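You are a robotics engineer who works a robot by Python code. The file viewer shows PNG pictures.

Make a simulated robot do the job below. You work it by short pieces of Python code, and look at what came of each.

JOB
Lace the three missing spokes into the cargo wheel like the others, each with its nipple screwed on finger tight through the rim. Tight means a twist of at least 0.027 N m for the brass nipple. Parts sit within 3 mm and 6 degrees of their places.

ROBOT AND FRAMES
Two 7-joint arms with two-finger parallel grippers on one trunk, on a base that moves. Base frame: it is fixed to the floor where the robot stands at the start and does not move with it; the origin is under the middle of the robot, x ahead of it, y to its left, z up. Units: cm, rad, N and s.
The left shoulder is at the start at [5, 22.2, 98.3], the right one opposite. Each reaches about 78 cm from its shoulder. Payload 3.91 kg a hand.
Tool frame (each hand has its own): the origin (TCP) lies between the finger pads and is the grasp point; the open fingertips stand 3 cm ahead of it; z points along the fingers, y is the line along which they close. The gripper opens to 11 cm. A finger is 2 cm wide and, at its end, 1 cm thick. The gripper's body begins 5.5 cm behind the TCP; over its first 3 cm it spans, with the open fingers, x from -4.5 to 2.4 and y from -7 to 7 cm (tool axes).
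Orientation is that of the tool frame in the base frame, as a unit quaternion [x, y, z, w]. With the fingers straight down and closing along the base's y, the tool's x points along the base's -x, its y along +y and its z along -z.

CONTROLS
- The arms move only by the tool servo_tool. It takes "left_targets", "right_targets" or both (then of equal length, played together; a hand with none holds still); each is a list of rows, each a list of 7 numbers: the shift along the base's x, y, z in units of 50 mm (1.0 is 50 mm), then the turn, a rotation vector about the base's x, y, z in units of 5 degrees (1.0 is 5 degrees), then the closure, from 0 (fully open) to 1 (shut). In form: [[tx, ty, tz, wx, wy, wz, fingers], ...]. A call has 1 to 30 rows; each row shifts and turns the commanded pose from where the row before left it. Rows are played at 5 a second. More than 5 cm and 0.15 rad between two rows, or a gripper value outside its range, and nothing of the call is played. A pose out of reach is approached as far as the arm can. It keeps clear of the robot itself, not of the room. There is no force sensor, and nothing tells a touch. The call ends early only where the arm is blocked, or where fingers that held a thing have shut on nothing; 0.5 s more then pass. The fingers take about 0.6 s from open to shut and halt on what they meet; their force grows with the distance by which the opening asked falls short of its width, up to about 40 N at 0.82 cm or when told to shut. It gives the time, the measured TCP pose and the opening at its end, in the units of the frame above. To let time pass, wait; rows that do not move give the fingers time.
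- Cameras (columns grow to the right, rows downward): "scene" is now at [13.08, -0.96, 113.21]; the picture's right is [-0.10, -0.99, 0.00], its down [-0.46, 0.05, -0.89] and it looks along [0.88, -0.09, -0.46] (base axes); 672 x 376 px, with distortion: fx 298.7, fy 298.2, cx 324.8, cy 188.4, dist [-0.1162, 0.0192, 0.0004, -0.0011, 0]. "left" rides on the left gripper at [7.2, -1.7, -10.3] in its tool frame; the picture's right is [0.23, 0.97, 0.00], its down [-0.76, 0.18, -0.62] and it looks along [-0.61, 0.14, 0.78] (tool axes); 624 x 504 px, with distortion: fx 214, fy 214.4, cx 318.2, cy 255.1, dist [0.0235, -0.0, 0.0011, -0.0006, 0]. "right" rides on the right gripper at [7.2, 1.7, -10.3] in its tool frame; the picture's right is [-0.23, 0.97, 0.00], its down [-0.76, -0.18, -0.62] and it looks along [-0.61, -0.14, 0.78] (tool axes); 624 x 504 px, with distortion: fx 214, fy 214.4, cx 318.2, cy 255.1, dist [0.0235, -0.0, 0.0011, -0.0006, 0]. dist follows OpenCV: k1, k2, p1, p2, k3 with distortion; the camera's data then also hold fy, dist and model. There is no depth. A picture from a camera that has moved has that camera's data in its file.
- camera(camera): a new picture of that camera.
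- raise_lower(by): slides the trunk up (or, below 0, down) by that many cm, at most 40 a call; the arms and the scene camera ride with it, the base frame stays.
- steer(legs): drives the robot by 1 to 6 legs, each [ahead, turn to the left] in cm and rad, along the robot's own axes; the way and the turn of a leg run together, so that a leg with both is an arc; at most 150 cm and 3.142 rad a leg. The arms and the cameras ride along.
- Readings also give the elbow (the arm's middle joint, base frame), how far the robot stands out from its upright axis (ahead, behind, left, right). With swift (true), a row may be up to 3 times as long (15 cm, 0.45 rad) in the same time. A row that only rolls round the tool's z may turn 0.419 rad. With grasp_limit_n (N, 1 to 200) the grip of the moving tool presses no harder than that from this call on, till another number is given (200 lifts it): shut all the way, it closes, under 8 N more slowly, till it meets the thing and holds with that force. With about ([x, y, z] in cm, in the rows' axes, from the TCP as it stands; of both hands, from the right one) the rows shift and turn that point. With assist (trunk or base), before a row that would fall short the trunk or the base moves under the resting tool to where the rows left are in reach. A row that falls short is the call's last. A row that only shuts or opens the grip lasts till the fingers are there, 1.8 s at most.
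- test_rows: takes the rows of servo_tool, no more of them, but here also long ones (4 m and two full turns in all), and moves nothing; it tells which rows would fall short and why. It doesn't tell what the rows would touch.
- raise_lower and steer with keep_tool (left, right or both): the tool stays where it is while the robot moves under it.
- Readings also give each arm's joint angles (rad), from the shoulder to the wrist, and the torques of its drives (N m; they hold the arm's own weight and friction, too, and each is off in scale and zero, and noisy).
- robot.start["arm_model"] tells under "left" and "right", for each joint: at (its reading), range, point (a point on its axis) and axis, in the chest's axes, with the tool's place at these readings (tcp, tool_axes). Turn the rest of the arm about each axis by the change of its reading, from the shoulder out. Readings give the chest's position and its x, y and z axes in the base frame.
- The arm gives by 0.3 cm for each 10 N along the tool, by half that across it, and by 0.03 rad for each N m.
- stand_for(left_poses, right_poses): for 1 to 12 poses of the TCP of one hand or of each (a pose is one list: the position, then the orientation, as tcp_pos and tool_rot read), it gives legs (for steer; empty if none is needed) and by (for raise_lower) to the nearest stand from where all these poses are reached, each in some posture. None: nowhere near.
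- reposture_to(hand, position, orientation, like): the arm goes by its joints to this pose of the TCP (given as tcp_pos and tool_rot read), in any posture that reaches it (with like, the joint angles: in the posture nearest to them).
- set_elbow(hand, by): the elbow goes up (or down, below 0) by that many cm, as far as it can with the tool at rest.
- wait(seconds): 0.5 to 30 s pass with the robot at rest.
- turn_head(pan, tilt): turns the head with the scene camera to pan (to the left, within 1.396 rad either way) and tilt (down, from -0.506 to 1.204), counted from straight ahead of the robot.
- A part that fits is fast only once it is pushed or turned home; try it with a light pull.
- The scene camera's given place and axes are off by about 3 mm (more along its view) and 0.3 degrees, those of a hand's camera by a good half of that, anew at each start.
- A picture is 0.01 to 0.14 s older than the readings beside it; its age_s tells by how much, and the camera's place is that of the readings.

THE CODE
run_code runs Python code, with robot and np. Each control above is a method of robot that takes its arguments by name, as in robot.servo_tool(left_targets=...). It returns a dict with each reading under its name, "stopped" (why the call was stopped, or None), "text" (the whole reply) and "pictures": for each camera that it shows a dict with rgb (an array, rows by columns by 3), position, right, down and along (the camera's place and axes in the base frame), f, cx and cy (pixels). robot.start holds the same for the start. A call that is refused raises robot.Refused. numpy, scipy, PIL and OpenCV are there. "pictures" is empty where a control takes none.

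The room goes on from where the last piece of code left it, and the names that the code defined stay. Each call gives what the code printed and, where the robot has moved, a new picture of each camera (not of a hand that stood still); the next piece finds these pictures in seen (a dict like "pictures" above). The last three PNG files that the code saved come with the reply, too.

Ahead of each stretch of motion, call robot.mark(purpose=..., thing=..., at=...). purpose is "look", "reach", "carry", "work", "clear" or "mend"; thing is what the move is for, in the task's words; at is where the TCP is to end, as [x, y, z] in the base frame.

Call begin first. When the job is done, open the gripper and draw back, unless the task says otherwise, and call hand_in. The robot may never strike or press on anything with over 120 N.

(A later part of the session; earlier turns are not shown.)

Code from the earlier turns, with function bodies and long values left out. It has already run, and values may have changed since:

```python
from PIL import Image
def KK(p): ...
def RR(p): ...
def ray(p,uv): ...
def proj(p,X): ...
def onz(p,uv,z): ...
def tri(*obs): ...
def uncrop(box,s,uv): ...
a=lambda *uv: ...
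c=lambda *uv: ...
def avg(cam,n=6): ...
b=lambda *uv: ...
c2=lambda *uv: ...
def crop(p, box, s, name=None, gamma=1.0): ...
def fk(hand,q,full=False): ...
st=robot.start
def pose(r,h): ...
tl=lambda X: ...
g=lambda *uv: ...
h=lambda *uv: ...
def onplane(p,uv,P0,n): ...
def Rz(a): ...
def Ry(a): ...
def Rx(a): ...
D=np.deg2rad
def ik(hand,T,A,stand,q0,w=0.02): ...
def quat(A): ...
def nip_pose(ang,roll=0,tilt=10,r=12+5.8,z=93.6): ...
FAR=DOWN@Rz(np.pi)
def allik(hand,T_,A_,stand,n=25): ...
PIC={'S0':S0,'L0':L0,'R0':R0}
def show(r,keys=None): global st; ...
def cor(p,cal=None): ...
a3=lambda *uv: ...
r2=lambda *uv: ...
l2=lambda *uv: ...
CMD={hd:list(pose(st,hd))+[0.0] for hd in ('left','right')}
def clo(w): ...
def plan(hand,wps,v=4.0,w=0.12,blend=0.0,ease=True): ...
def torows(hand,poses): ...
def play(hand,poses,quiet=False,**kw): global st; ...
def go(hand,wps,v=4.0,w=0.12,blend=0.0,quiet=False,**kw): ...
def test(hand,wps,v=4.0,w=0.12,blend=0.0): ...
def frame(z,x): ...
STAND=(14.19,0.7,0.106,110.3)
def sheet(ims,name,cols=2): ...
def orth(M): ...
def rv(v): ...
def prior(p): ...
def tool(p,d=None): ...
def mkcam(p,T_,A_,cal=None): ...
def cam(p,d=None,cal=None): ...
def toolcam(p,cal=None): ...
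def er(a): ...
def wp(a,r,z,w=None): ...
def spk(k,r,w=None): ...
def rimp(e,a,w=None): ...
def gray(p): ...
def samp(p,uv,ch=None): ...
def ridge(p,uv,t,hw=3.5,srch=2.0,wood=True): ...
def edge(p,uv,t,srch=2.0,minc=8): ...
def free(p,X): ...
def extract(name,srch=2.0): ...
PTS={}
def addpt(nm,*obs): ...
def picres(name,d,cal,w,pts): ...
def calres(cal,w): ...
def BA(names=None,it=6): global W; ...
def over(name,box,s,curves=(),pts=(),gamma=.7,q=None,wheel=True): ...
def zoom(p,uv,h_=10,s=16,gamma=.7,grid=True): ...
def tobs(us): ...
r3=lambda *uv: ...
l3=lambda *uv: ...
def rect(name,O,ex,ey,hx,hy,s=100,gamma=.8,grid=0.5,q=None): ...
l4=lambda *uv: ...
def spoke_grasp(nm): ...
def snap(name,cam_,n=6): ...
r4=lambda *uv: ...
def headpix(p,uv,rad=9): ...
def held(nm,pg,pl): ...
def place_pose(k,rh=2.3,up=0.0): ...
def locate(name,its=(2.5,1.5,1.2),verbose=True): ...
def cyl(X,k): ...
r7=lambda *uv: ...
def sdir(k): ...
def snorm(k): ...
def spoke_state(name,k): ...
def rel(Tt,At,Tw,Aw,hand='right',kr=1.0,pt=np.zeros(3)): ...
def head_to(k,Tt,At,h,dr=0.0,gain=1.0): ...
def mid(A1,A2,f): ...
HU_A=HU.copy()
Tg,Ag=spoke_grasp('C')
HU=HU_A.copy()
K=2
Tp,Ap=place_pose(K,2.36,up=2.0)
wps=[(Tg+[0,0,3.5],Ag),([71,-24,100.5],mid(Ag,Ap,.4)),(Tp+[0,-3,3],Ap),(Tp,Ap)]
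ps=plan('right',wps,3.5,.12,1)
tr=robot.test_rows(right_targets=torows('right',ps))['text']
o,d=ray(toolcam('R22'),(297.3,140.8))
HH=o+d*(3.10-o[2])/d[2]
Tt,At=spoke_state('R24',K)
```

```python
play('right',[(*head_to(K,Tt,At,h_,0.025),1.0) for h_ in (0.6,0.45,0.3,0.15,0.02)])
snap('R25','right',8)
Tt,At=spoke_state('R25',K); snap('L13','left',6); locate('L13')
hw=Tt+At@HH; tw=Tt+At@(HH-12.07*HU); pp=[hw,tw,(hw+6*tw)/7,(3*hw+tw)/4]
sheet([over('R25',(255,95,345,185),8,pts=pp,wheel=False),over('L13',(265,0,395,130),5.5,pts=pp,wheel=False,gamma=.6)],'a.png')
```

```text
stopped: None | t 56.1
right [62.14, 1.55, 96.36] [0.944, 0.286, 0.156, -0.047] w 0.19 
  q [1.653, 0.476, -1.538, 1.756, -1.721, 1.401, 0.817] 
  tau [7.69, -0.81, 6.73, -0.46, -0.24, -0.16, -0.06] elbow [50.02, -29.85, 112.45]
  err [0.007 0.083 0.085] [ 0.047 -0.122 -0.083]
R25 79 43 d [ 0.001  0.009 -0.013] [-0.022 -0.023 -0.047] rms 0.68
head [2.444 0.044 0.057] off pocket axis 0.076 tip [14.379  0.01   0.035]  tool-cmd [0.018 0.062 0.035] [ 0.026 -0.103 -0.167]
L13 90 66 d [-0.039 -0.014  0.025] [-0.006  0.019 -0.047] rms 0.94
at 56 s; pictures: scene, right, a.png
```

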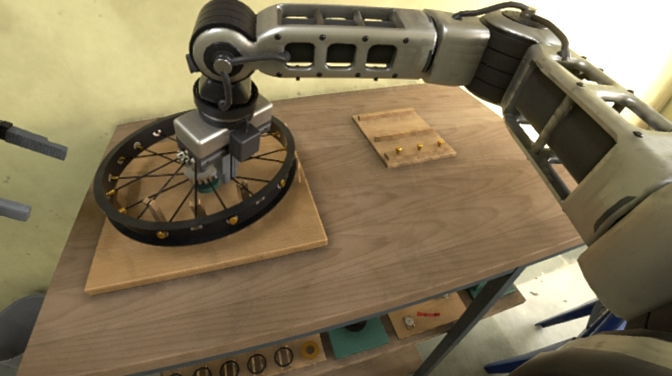

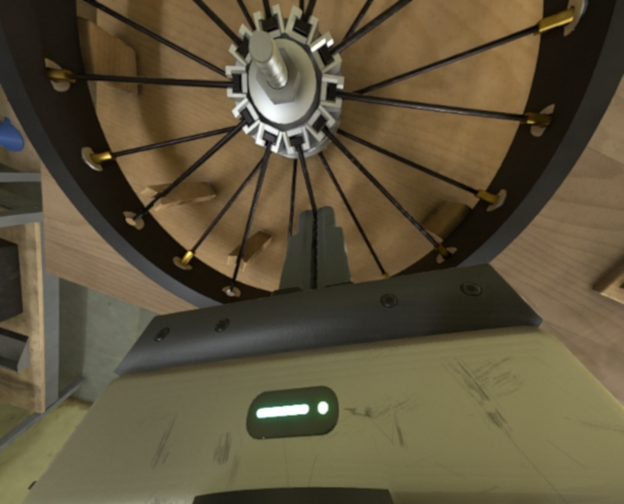

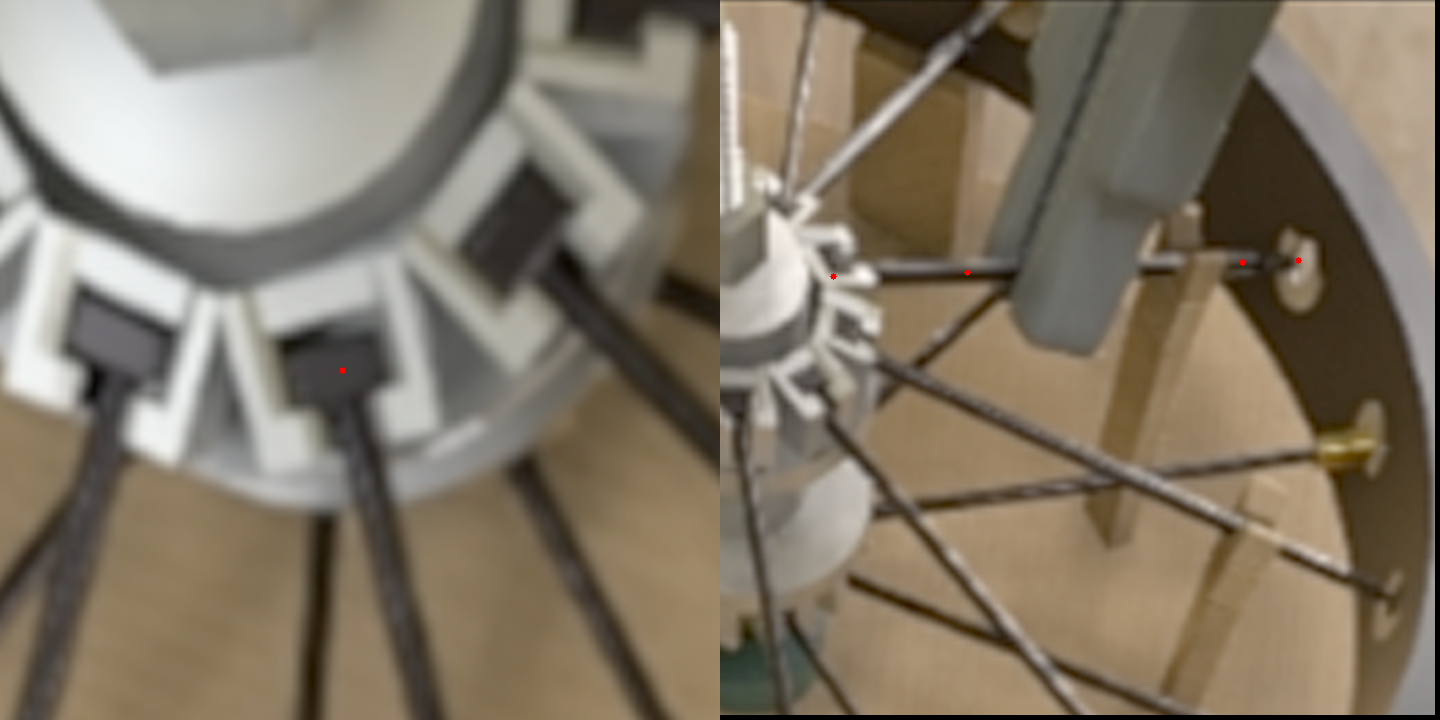

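```python
Tc,Ac,_=CMD['right']
robot.mark(purpose='clear',thing='third spoke',at=list(Tc+[0,0,3.5]))
go('right',[(Tc,Ac,clo(2.4))],quiet=True)
go('right',[(Tc+[0,0,3.5],Ac)],v=2)
snap('R26','right',8); snap('L14','left',8); locate('R26'); locate('L14')
pp=[spk(k,r_) for r_ in (2.37,5,8,11,14.3) for k in (0,18,2)]
sheet([over('R26',(130,90,390,300),3.4,pts=pp,wheel=False),over('L14',(265,0,395,130),5.5,pts=pp,wheel=False,gamma=.6)],'a.png')
Th=PTS['nA']+[0,0,3+3.0]
robot.mark(purpose='reach',thing='first nipple',at=list(PTS['nA']+[0,0,2.7]))
wps=[(Tc+[0.5,-5,5],mid(Ac,FAR,.15)),(Th+[0,5,6],mid(Ac,FAR,.9)),(Th,FAR)]
ps=plan('right',wps,3.5,.12,1); tr=robot.test_rows(right_targets=torows('right',ps))['text']; print(tr)
if 'every row' in tr:
    play('right',ps)
    snap('R27','right',12); snap('S8','scene',12); snap('L15','left',12)
    Image.fromarray(over('R27',(260,160,460,280),7,pts=[PTS[k] for k in ('nA','nB','nC')],wheel=False)).save('b.png')
```

```text
stopped: None | t 57.8
right [62.05, 1.48, 99.7] [0.944, 0.286, 0.156, -0.047] w 2.35 
  q [1.709, 0.469, -1.494, 1.733, -1.66, 1.459, 0.798] 
  tau [8.32, -0.91, 7.36, -0.87, -0.24, -0.26, -0.07] elbow [49.79, -29.41, 113.96]
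  err [-0.083  0.013 -0.075] [ 0.047 -0.122 -0.083]
R26 96 49 d [-0.008  0.017  0.025] [-0.006 -0.03  -0.062] rms 0.57
L14 91 68 d [-0.038 -0.008  0.025] [-0.006  0.022 -0.046] rms 0.9
every row is in reach
stopped: None | t 61.0
right [67.39, -30.04, 94.59] [1.0, 0.0, 0.002, -0.002] w 2.35 
  q [1.625, 1.009, -1.543, 1.431, -1.552, 1.644, 0.529] 
  tau [7.11, -1.25, 6.9, 1.02, -0.12, -0.15, 0.02] elbow [41.6, -42.92, 111.22]
  err [0.077 0.163 0.01 ] [ 0.229 -0.229 -0.   ]
at 61 s; pictures: scene, right, a.png, b.png
```

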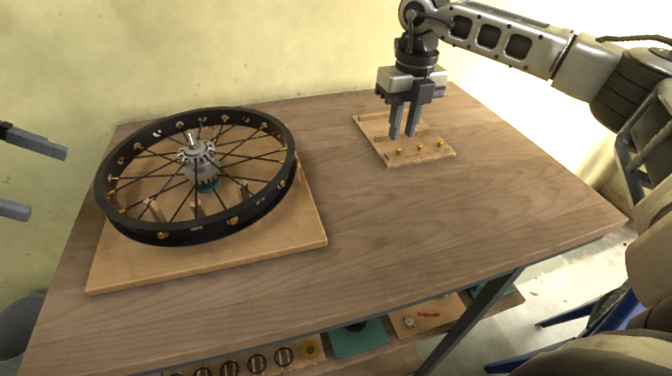

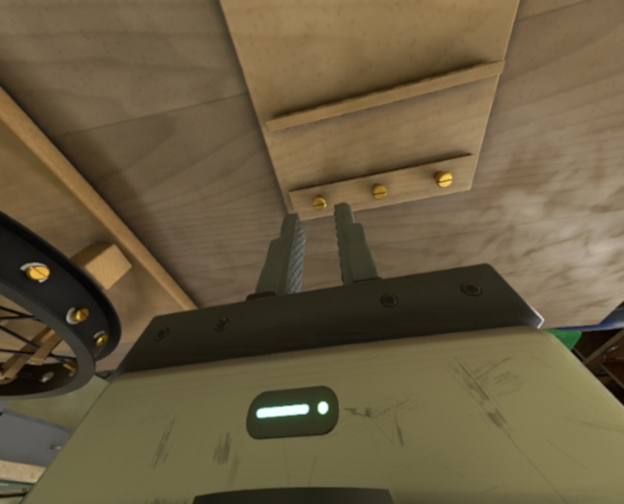

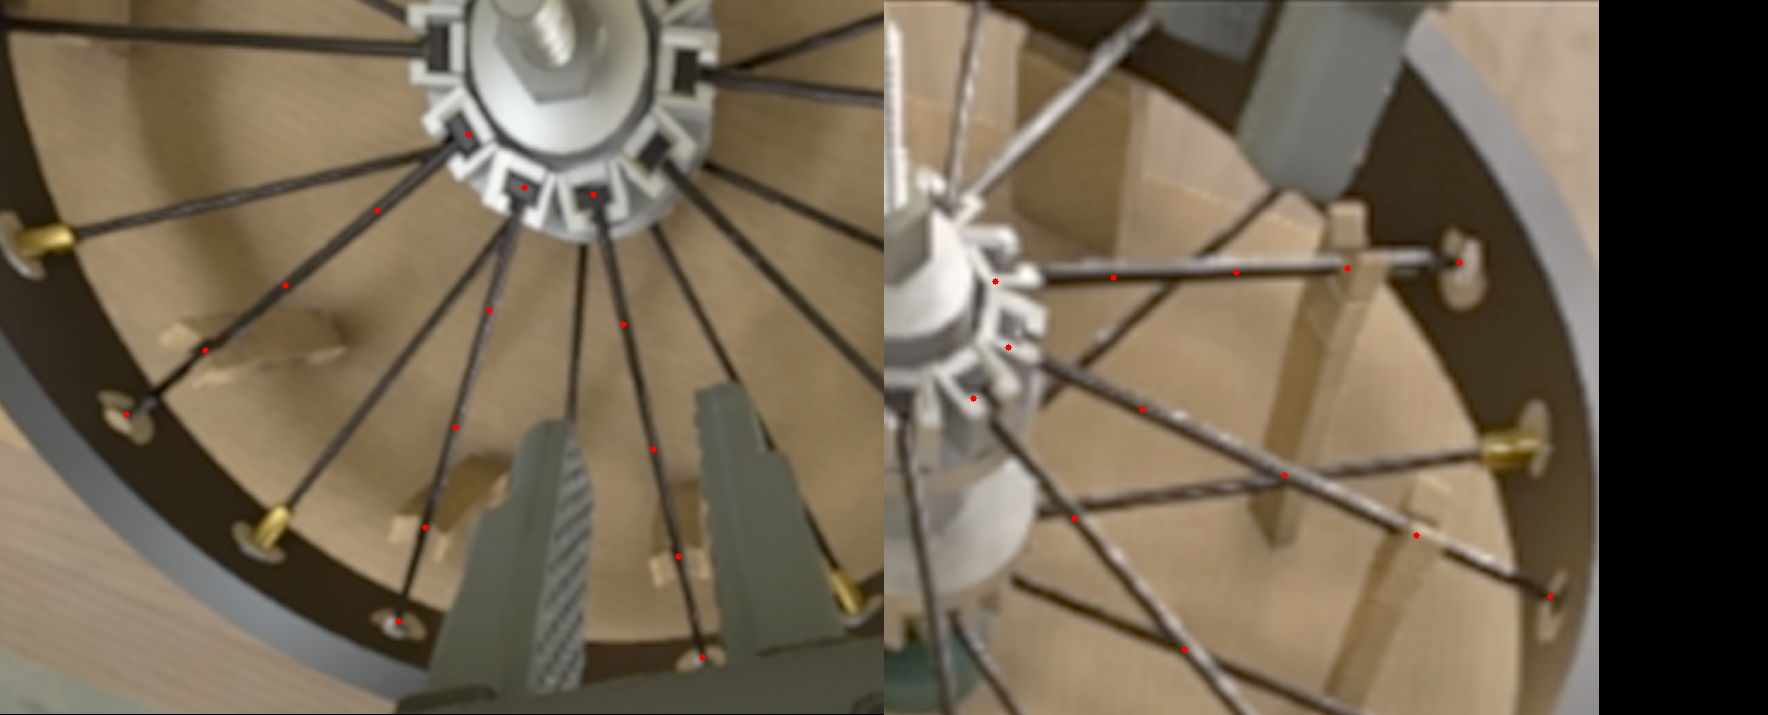

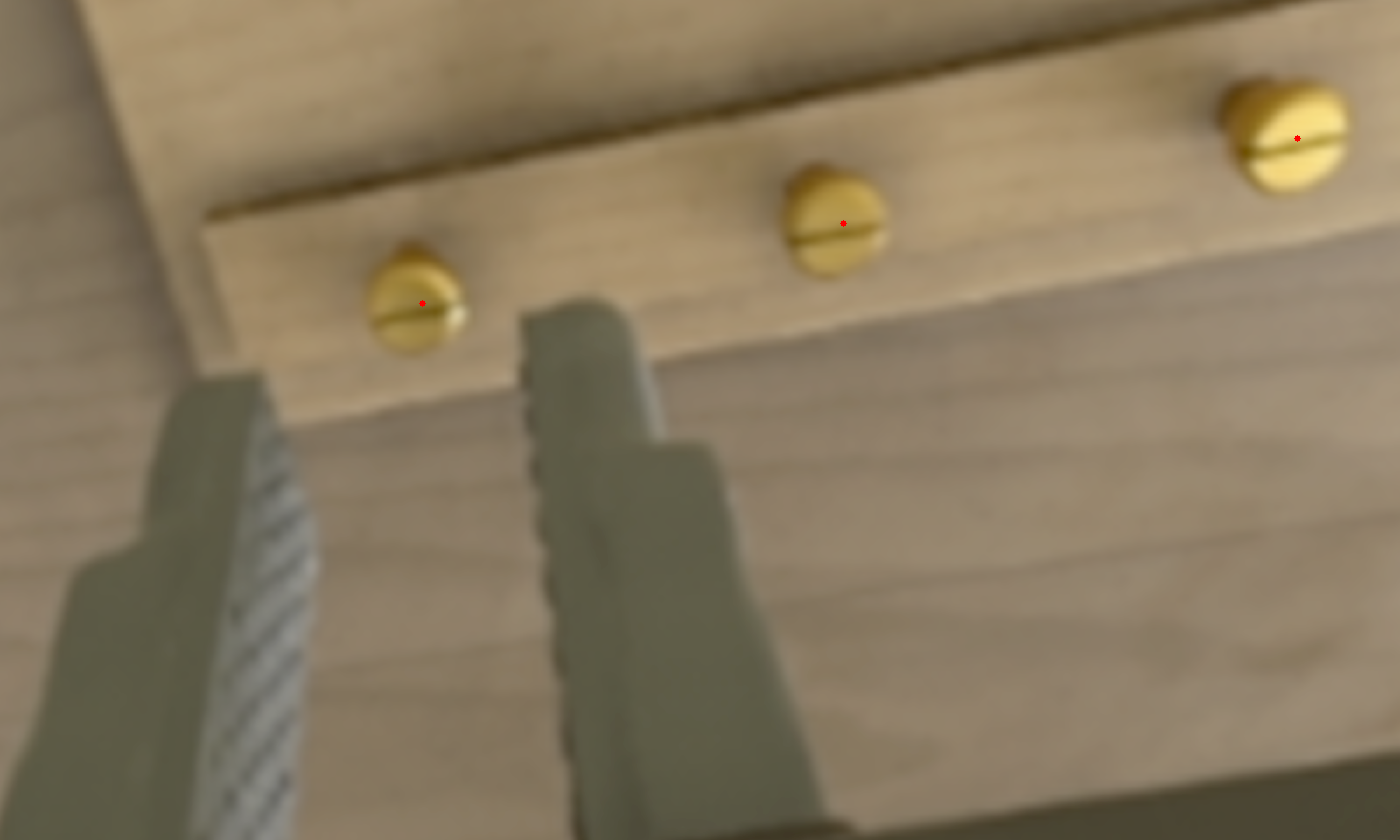

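```python
ims=[]
for n in ('R27','R3','R2','S8','L2'):
    for k in ('nA','nB','nC'):
        ims.append(zoom(n,proj(cam(n),PTS[k]),11,12,gamma=.8))
sheet([ims[3*j+i] for i in range(3) for j in range(5)],'a.png',5)
sheet([crop(PIC['R27'],(0,220,130,400),5,None,.5),crop(PIC['R4'],(0,270,130,450),5,None,.5)],'b.png')
sheet([crop(PIC['R13'],(0,330,110,460),6,None,.5),crop(PIC['R0'],(524,270,624,400),6,None,.5)],'c.png')
```

```text
at 61 s; pictures: a.png, b.png, c.png
```

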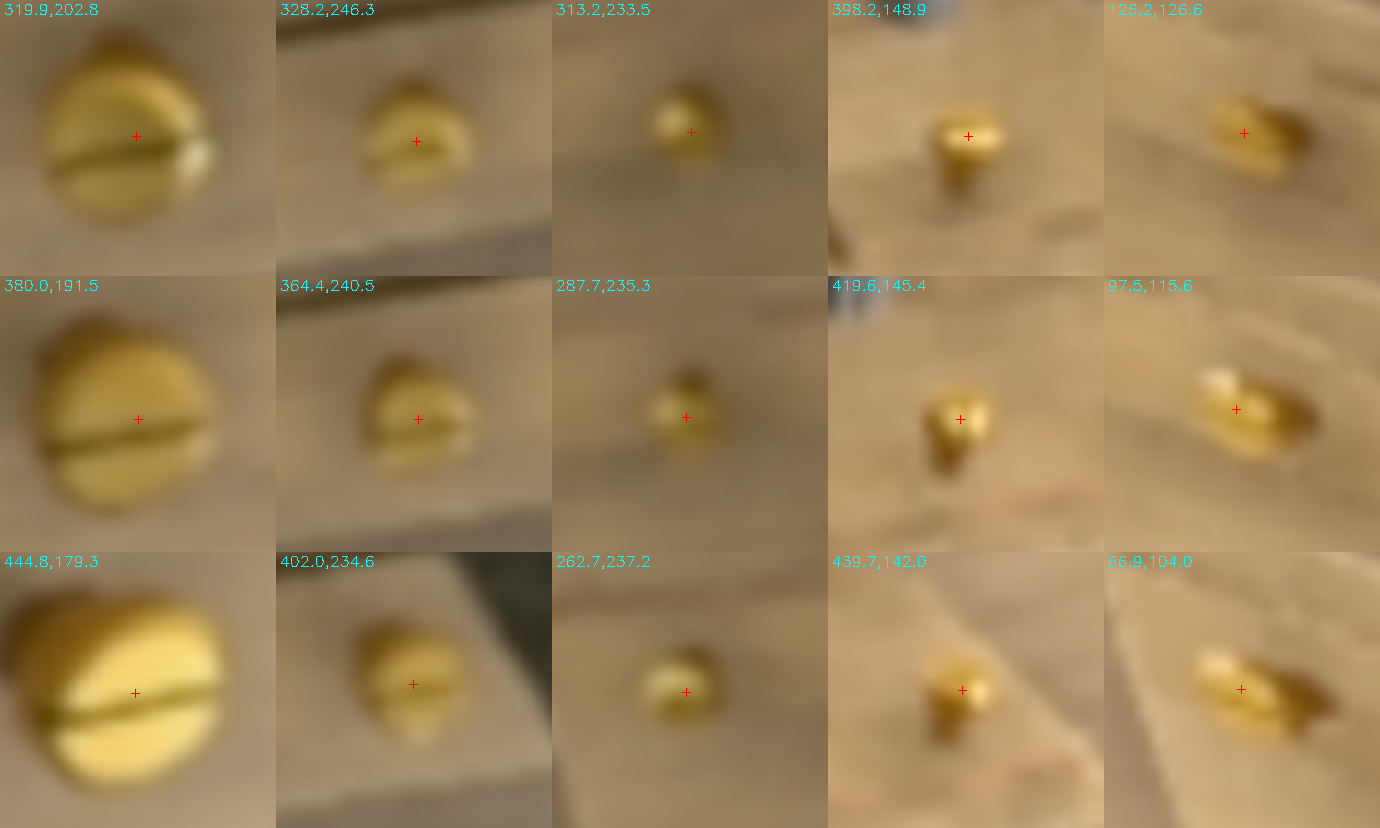

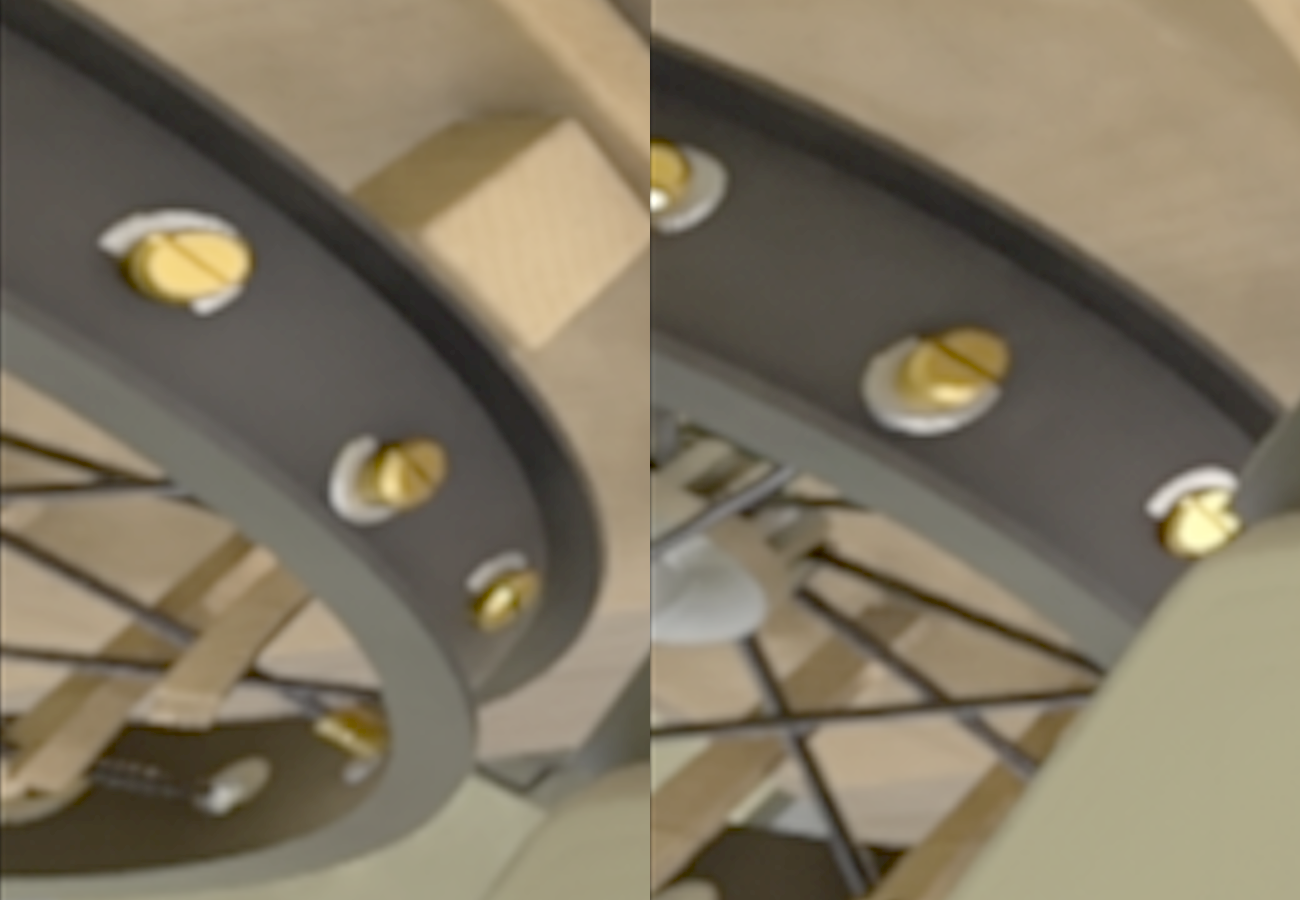

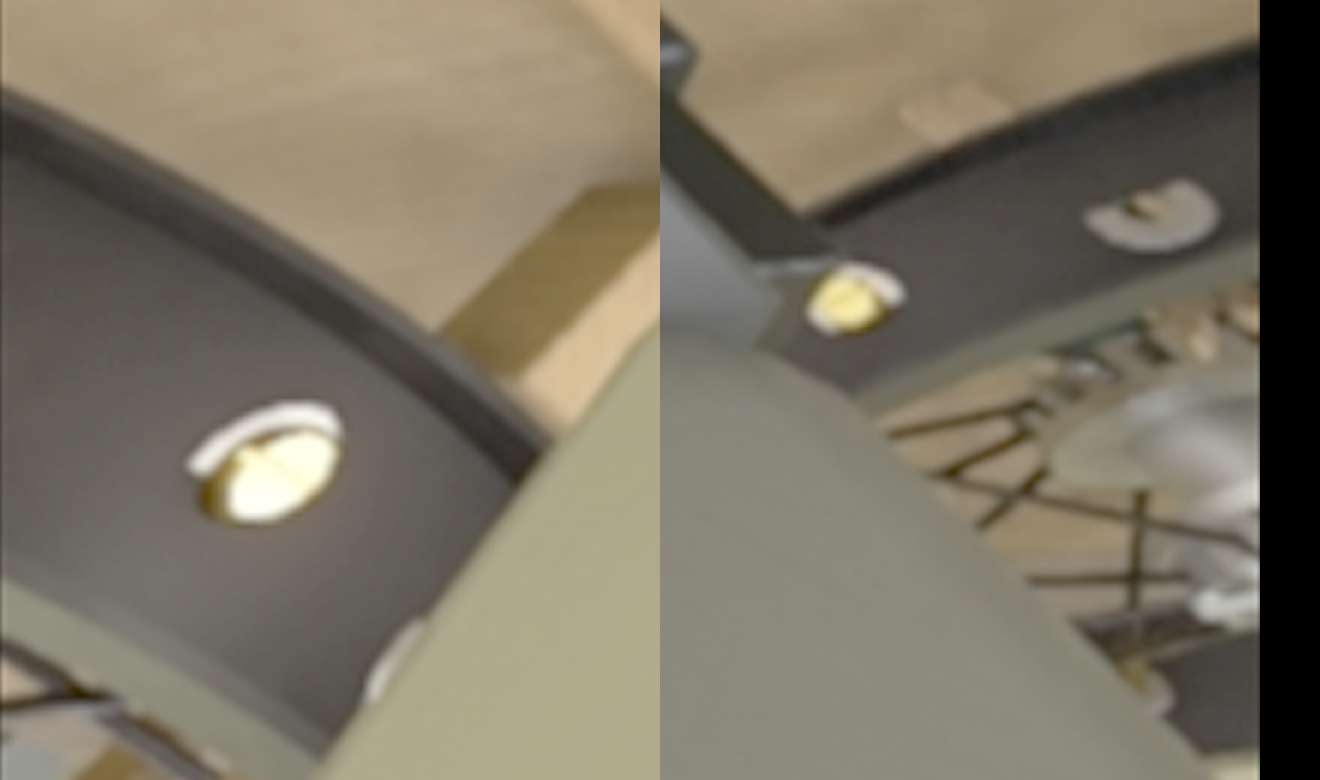

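```python
def near_axis(name,uv,k):
    o,d=ray(cam(name),uv); P0=spk(k,15.);u=sdir(k)
    t=np.linalg.lstsq(np.c_[d,-u],P0-o,rcond=None)[0]; return cyl(o+d*t[0],k)
for n in ('R27','R0','R13','R4'): locate(n)
for n,uv in [('R27',uncrop((0,220),5,(198,263))),('R27',uncrop((0,220),5,(417,466))),('R27',uncrop((0,220),5,(515,595))),('R4',uncrop((0,270),5,(963-650,360))),('R4',uncrop((0,270),5,(1208-650,517))),('R13',uncrop((0,330),6,(282,474))),('R0',uncrop((524,270),6,(843-660,303)))]:
    res=[(k,near_axis(n,uv,k)) for k in range(1,9)]; k,v=min(res,key=lambda x:np.hypot(*x[1][1:])+abs(x[1][0]-15.3)); print(n,k,v)
def circ(P0,u,rad,n=40):
    F=frame(u,[0.3,0.1,1] if abs(u[2])<.9 else [1,0,0]); t=np.linspace(0,2*np.pi,n); return P0+rad*(np.outer(np.cos(t),F[:,0])+np.outer(np.sin(t),F[:,1]))
def nipc(top,u,hr=.55,ht=.38,L=2.0,sr=.3):   # u: from head to shank's end
    return [circ(top,u,hr),circ(top+ht*u,u,hr),circ(top+L*u,u,sr)]
an=np.arange(170,330,2.)
rc=[wp(an,np.full(len(an),r_),np.full(len(an),z_)) for r_,z_ in [(15.79,94.74),(15.79,94.49),(15.79,91.17),(15.79,91.42),(14.85,91.42)]]
cv=rc+sum([nipc(spk(k,15.25),-sdir(k))[:2] for k in range(1,9)],[])
sheet([over('R27',(0,220,130,400),5,curves=cv,gamma=.5,wheel=False),over('R4',(0,270,130,450),5,curves=cv,gamma=.5,wheel=False)],'b.png')
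sheet([over('R13',(0,330,110,460),6,curves=cv,gamma=.5,wheel=False),over('R0',(524,270,624,400),6,curves=cv,gamma=.5,wheel=False)],'c.png')
zz=lambda c0,px:np.array([round(c0[0])-11,round(c0[1])-11])+(np.array(px)+.5)/12-.5
tops={'A':[('R27',zz((319.9,202.8),(122,158))),('R3',zz((328.2,246.3),(413-276,150))),('S8',zz((398.2,148.9),(970-828,128)))],
      'B':[('R27',zz((380.0,191.5),(134,438-276))),('R3',zz((364.4,240.5),(422-276,431-276))),('S8',zz((419.6,145.4),(964-828,408-276)))],
      'C':[('R27',zz((444.8,179.3),(141,701-552))),('R3',zz((402.0,234.6),(421-276,691-552))),('S8',zz((439.7,142.0),(965-828,680-552)))]}
for k,v in tops.items(): print(k,v[0][1],tri(*[(cam(n),u) for n,u in v]))
```

```text
R27 2 7 d [-0.041 -0.018 -0.027] [-0.014  0.007  0.039] rms 1.0
R0 0 0 d [0. 0. 0.] [0. 0. 0.] rms 0.0
R13 0 0 d [ 0.033  0.018 -0.011] [ 0.004 -0.001  0.011] rms 0.33
R4 0 3 d [0.003 0.004 0.013] [ 0.018 -0.01  -0.018] rms 0.25
R27 5 [15.303 -0.023  0.019]
R27 4 [15.239  0.046 -0.059]
R27 3 [15.223  0.035 -0.096]
R4 6 [15.264  0.023 -0.003]
R4 5 [15.209  0.007 -0.013]
R13 5 [15.275 -0.008  0.022]
R0 3 [15.14  -0.002 -0.001]
A [318.708 204.708] (array([ 67.272, -30.152,  88.786]), [array([ 0.3, -0.4]), array([-0.1,  0.3]), array([-0.1,  0. ])])
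B [379.708 194.042] (array([ 67.088, -34.99 ,  88.803]), [array([ 0.4, -0.6]), array([-0.2,  0.4]), array([0., 0.])])
C [445.292 179.958] (array([ 66.995, -39.793,  88.738]), [array([ 0.5, -0. ]), array([-0.2,  0. ]), array([-0.,  0.])])
at 61 s; pictures: b.png, c.png
```

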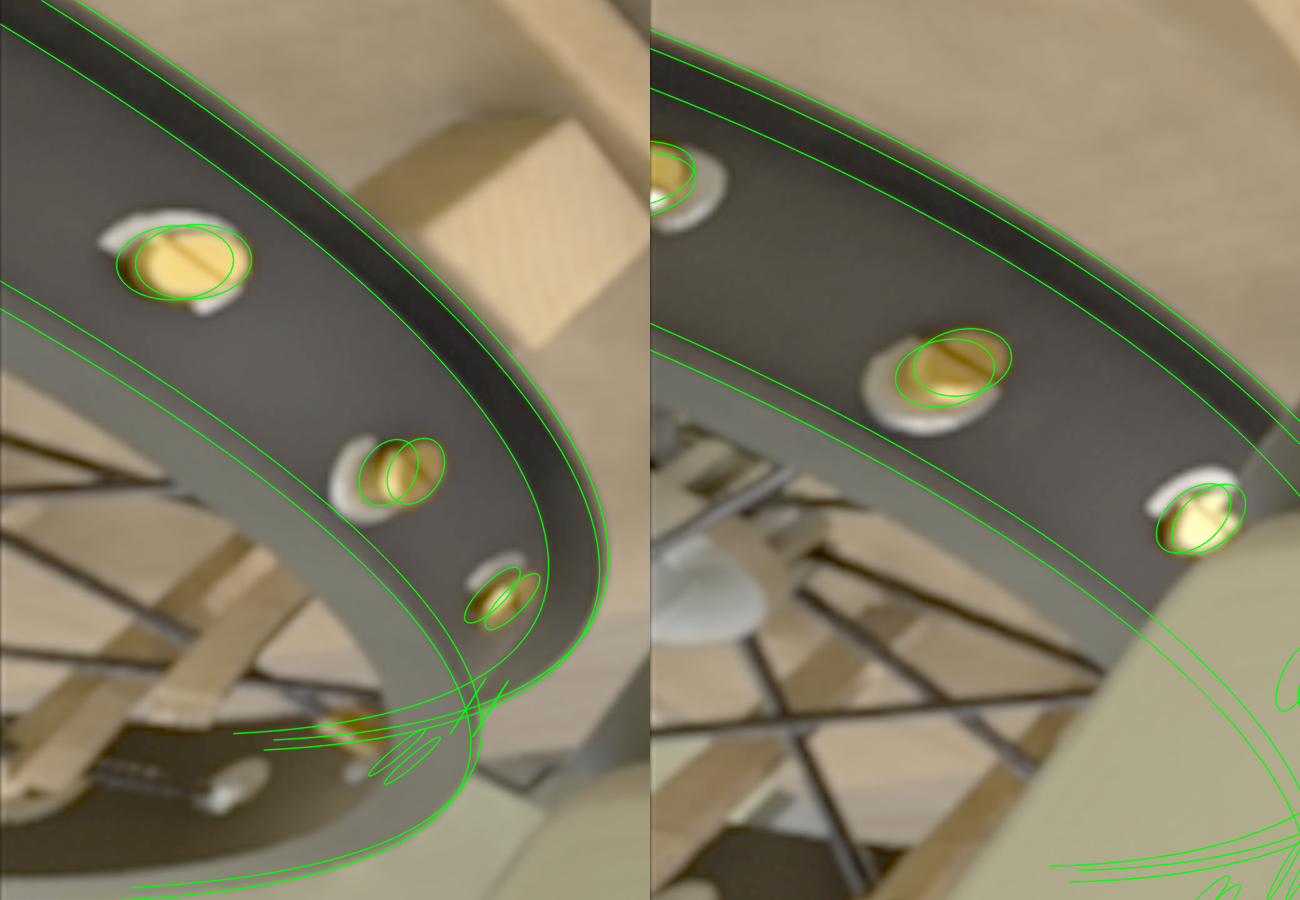

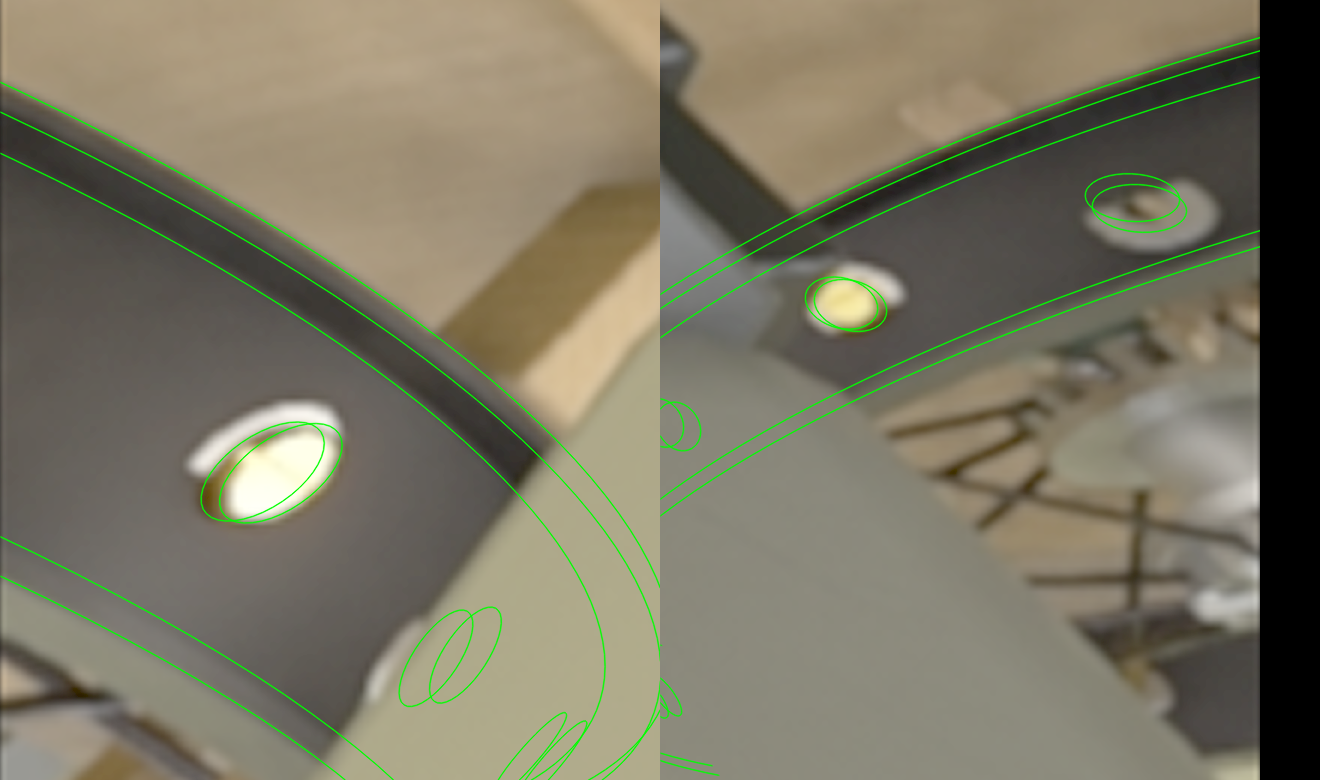

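```python
def box(x0,x1,y0,y1,z0,z1):
    return [np.array([[x0,y0,z],[x1,y0,z],[x1,y1,z],[x0,y1,z],[x0,y0,z]]) for z in (z0,z1)]+[np.array([[x,y,z0],[x,y,z1]]) for x in (x0,x1) for y in (y0,y1)]
ims=[]
for sn,rn in (('S8','R27'),('S7','R22'),('S5','R7')):
    Tt,At=tool(PIC[rn]); q=cam('S7'); wc=Tt-19*At[:,2]
    cv=[circ(wc,wc-q['position'],r_) for r_ in (3.,4.)]+[Tt+b_@At.T for b_ in box(-2.3,2.3,-5.2,5.2,-10.2,-5.5)+box(-4.5,-2.3,-1.5,1.5,-9.5,-5.5)]
    u=proj(q,Tt-12*At[:,2]); hh=100 if sn!='S8' else 60
    ims.append(over(sn,(u[0]-hh,0,u[0]+hh,2*hh),300/hh,curves=cv,q=q,wheel=False,gamma=.6))
sheet(ims,'a.png',3)
def nip_tool(k,rtop,roll=0.,beta=0.,depth=0.35):
    """tool pose with the head's top centre at radius rtop; fingertips `depth` past the top"""
    u=-sdir(k); A_=frame(u,[0,0,1]); A_=rv(D(beta)*np.cross([0,0,1.],u)/np.linalg.norm(u[:2]))@A_@Rz(D(roll))
    return spk(k,rtop)-A_[:,2]*(2.985-depth),A_
print(nip_tool(2,16,0,4))
qn=np.array([0.9,0.7,-1.7,2.0,-1.1,-0.9,-1.0])
for k in (2,0,18):
    T_,A_=nip_tool(k,17.5,0,4); print(k,'wrist',T_-19*A_[:,2])
    for o in allik('right',T_,A_,STAND,12)[:4]: print('   ',*o)
    test('right',[(CMD['right'][0]+[0,0,3],FAR),(T_+sdir(k)*2+[0,0,7],mid(FAR,A_,.75)),(T_,A_)])
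```

```text
(array([53.53 , -4.213, 92.729]), array([[-0.065,  0.556,  0.829],
       [-0.043, -0.831,  0.554],
       [ 0.997,  0.   ,  0.078]]))
2 wrist [ 36.541 -15.581  91.022]
    0.11508708265741552 [-0.502 -0.16  -0.092  2.398 -2.137  0.585 -1.087] [  8.689 -17.281  83.607]
    0.11504924715316456 [-0.465  0.093 -0.201  2.398 -2.363  0.378 -0.729] [ 10.29  -24.433  82.892]
    0.11489944053223988 [-0.086  0.794 -0.73   2.398 -0.972 -0.536 -1.734] [ 23.271 -41.084  88.436]
    0.1148972903988632 [-0.035  0.832 -0.79   2.398 -1.001 -0.58  -1.679] [ 24.416 -41.709  89.157]
18 right hand would fall short: row 10, 11, 12, 13, 14, 15, 16 (row 10: joint 4 at its end (1 is at the shoulder); short by 1.6 cm and 0.07 rad; another posture of the arm reaches the last pose; with assist the robot looks for a place from which the rows are in reach)
0 wrist [29.971  7.654 91.022]
    0.4249526163155353 [ 0.147  0.024 -1.276  1.981 -1.445 -1.46  -1.992] [ 26.287 -19.123  80.905]
    0.25864629442192344 [ 0.429  0.078 -1.489  1.982  1.885  1.748  1.214] [ 34.024 -19.85   83.239]
    0.02000000000000024 [ 0.682  0.074 -1.683  1.982 -1.061 -1.987 -1.819] [ 40.058 -19.087  87.002]
17 right hand would fall short: row 14, 15, 16, 17 (row 14: joint 2, 6 at its end (1 is at the shoulder); short by 0.8 cm and 0.052 rad; another posture of the arm reaches the last pose; with assist the robot looks for a place from which the rows are in reach)
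18 wrist [38.314 30.313 91.022]
20 right hand would fall short: row 14, 15, 16, 17, 18, 19, 20 (row 14: joint 2, 6 at its end (1 is at the shoulder); short by 2.0 cm and 0.052 rad; no clear posture reaches the last pose from here; it does with the tool turned by [-0.035, 0.017, 0.524] rad about the base axes; with assist the robot looks for a place from which the rows are in reach)
at 61 s; pictures: scene, a.png
```

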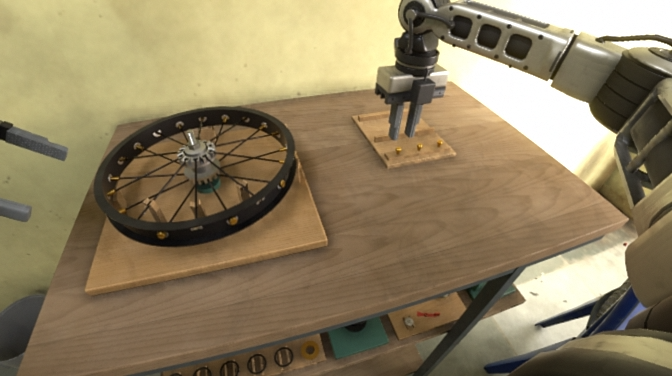

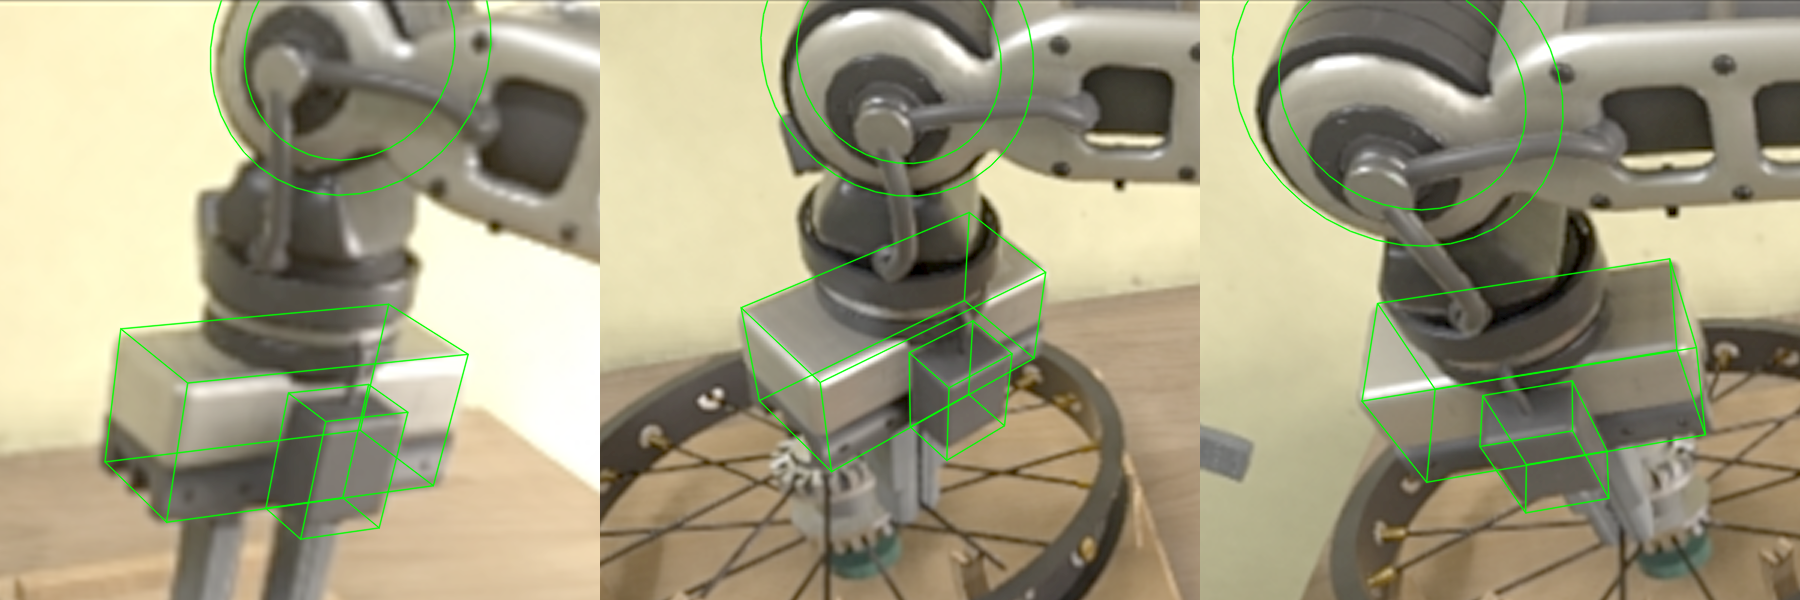

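```python
BETA=5.0
AN=Ry(D(BETA))@FAR; print(AN)
NT={k:onz(cam('R27'),tops[k][0][1],88.78) for k in 'ABC'}; print(NT)
FZ=2.985; DEP=0.36
def nip_grasp(nm,up=0.): return NT[nm]+[0,0,up]-AN[:,2]*(FZ-DEP),AN
go('right',[(*nip_grasp('A',0.6),clo(2.0))],v=1.2)
snap('R28','right',10); snap('S9','scene',10); locate('R28'); locate('S9')
cv=sum([nipc(NT[k],np.array([0,0,-1.]),ht=.4,L=1.2) for k in 'ABC'],[])
Tt,At=tool(PIC['R28']); fb=[Tt+b_@At.T for b_ in box(-1,1,1,2,0,3)+box(-1,1,-2,-1,0,3)]
Image.fromarray(over('R28',(280,170,500,260),7,curves=cv,wheel=False)).save('a.png')
sheet([over('S9',(375,115,450,165),10,curves=cv+fb,wheel=False),crop(PIC['S9'],(375,115,450,165),10,None,.7)],'b.png')
```

```text
[[ 0.996  0.    -0.087]
 [ 0.    -1.     0.   ]
 [-0.087 -0.    -0.996]]
{'A': array([ 67.238, -30.116,  88.78 ]), 'B': array([ 67.033, -34.958,  88.78 ]), 'C': array([ 67.021, -39.734,  88.78 ])}
stopped: None | t 62.4
right [67.41, -30.0, 91.89] [0.999, 0.0, -0.042, 0.001] w 2.01 
  q [1.58, 0.953, -1.564, 1.339, -1.532, 1.662, 0.494] 
  tau [7.76, -0.54, 6.74, 1.04, -0.05, -0.07, 0.03] elbow [42.57, -41.97, 110.79]
  err [-0.057  0.116 -0.105] [-0.114 -0.185  0.005]
R28 0 3 d [0.013 0.029 0.051] [ 0.045  0.012 -0.017] rms 0.98
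S9 91 115 d [ 0.018 -0.03  -0.004] [0.001 0.01  0.008] rms 0.9
at 62 s; pictures: scene, right, a.png, b.png
```

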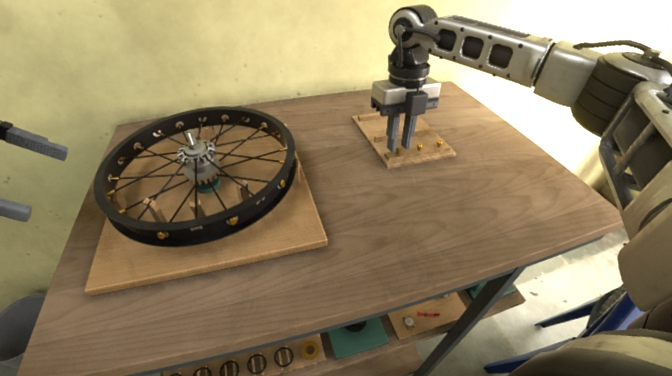

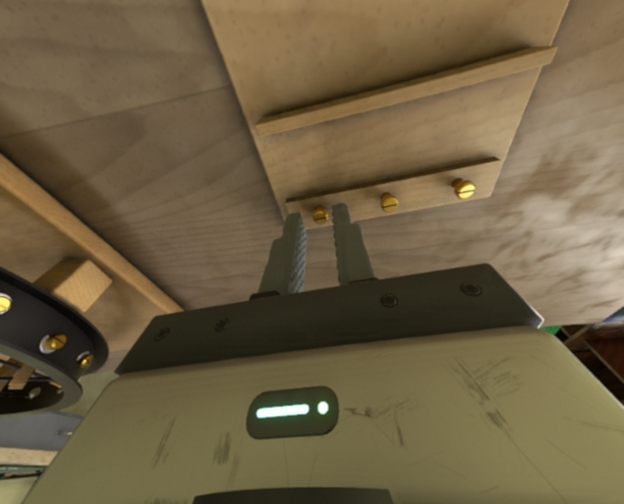

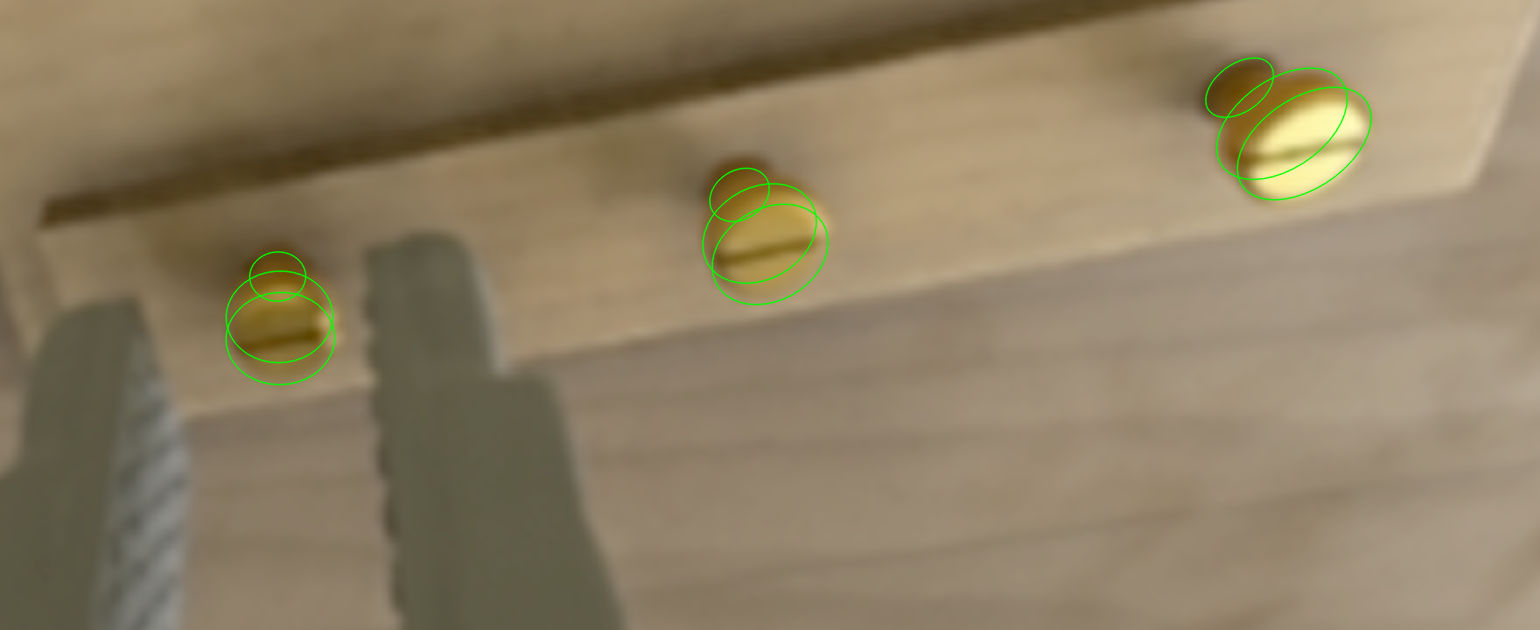

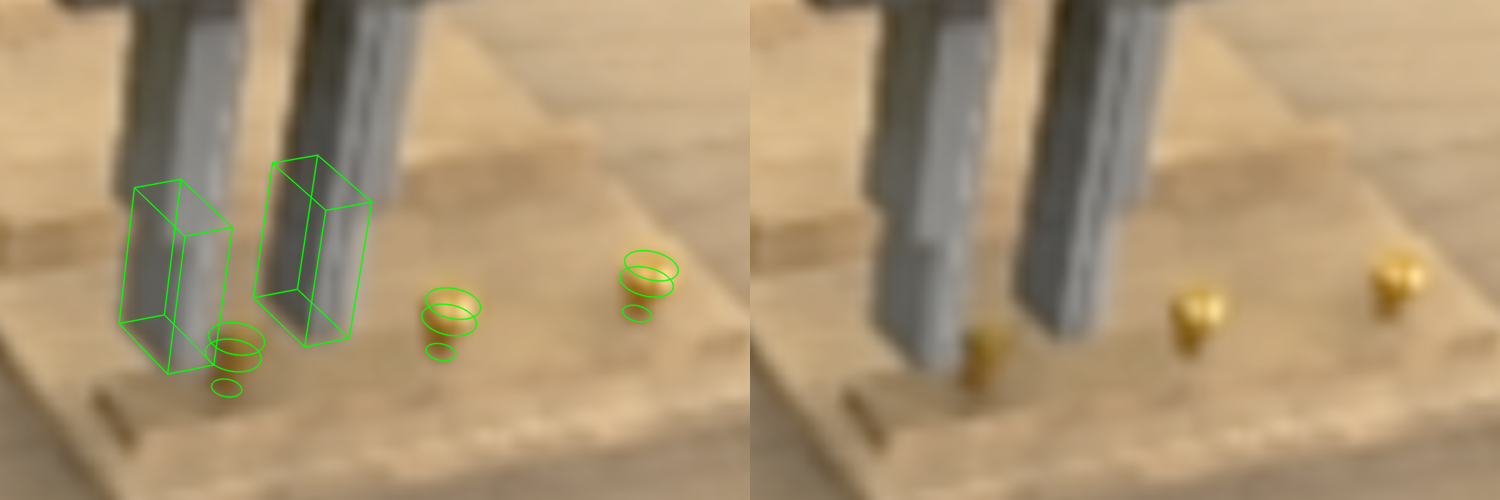

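```python
DEP=0.41
Tw,Aw=nip_grasp('A')
Tn,An=rel(Tt,At,Tw,Aw,kr=0,pt=np.array([0,0,2.8])); print(Tn-Tw)
Tn=Tw+0.8*(Tn-Tw)
go('right',[(Tn,An)],v=.4)
snap('R29','right',6)
go('right',[(Tn,An,1.0)],grasp_limit_n=15)
snap('R30','right',6)
robot.mark(purpose='carry',thing='first nipple',at=list(nip_tool(2,15.8,0,BETA)[0]))
go('right',[(Tn+[0,0,2.5],An)],v=1.0)
snap('R31','right',10); snap('S10','scene',10)
sheet([crop(PIC[n],(295,185,345,240),10,None,.7) for n in ('R29','R30','R31')]+[crop(PIC['S10'],(378,115,428,170),10,None,.7)],'a.png',2)
```

```text
[-0.01  -0.112 -0.004]
stopped: None | t 63.5
right [67.4, -30.19, 91.23] [0.999, 0.001, -0.042, 0.002] w 2.01 
  q [1.566, 0.956, -1.566, 1.34, -1.536, 1.648, 0.492] 
  tau [7.79, -0.56, 6.61, 0.42, -0.01, -0.02, -0.03] elbow [42.62, -41.69, 110.23]
  err [-0.055  0.016 -0.112] [-0.224 -0.185  0.124]
stopped: None | t 64.7
right [67.39, -30.18, 91.22] [0.999, 0.001, -0.042, 0.002] w 0.97 
  q [1.566, 0.956, -1.566, 1.342, -1.536, 1.648, 0.492] 
  tau [7.93, -0.6, 6.85, 0.46, -0.01, 0.05, -0.04] elbow [42.62, -41.69, 110.23]
  err [-0.065  0.026 -0.122] [-0.224 -0.185  0.124]
stopped: None | t 66.2
right [67.42, -29.96, 93.94] [0.999, 0.0, -0.042, 0.002] w 0.97 
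  q [1.609, 0.953, -1.546, 1.333, -1.525, 1.705, 0.49] 
  tau [8.22, -1.01, 6.97, 0.02, 0.06, 0.18, -0.09] elbow [42.76, -41.89, 111.24]
  err [-0.035  0.246  0.098] [-0.229 -0.185  0.01 ]
at 66 s; pictures: scene, right, a.png
```

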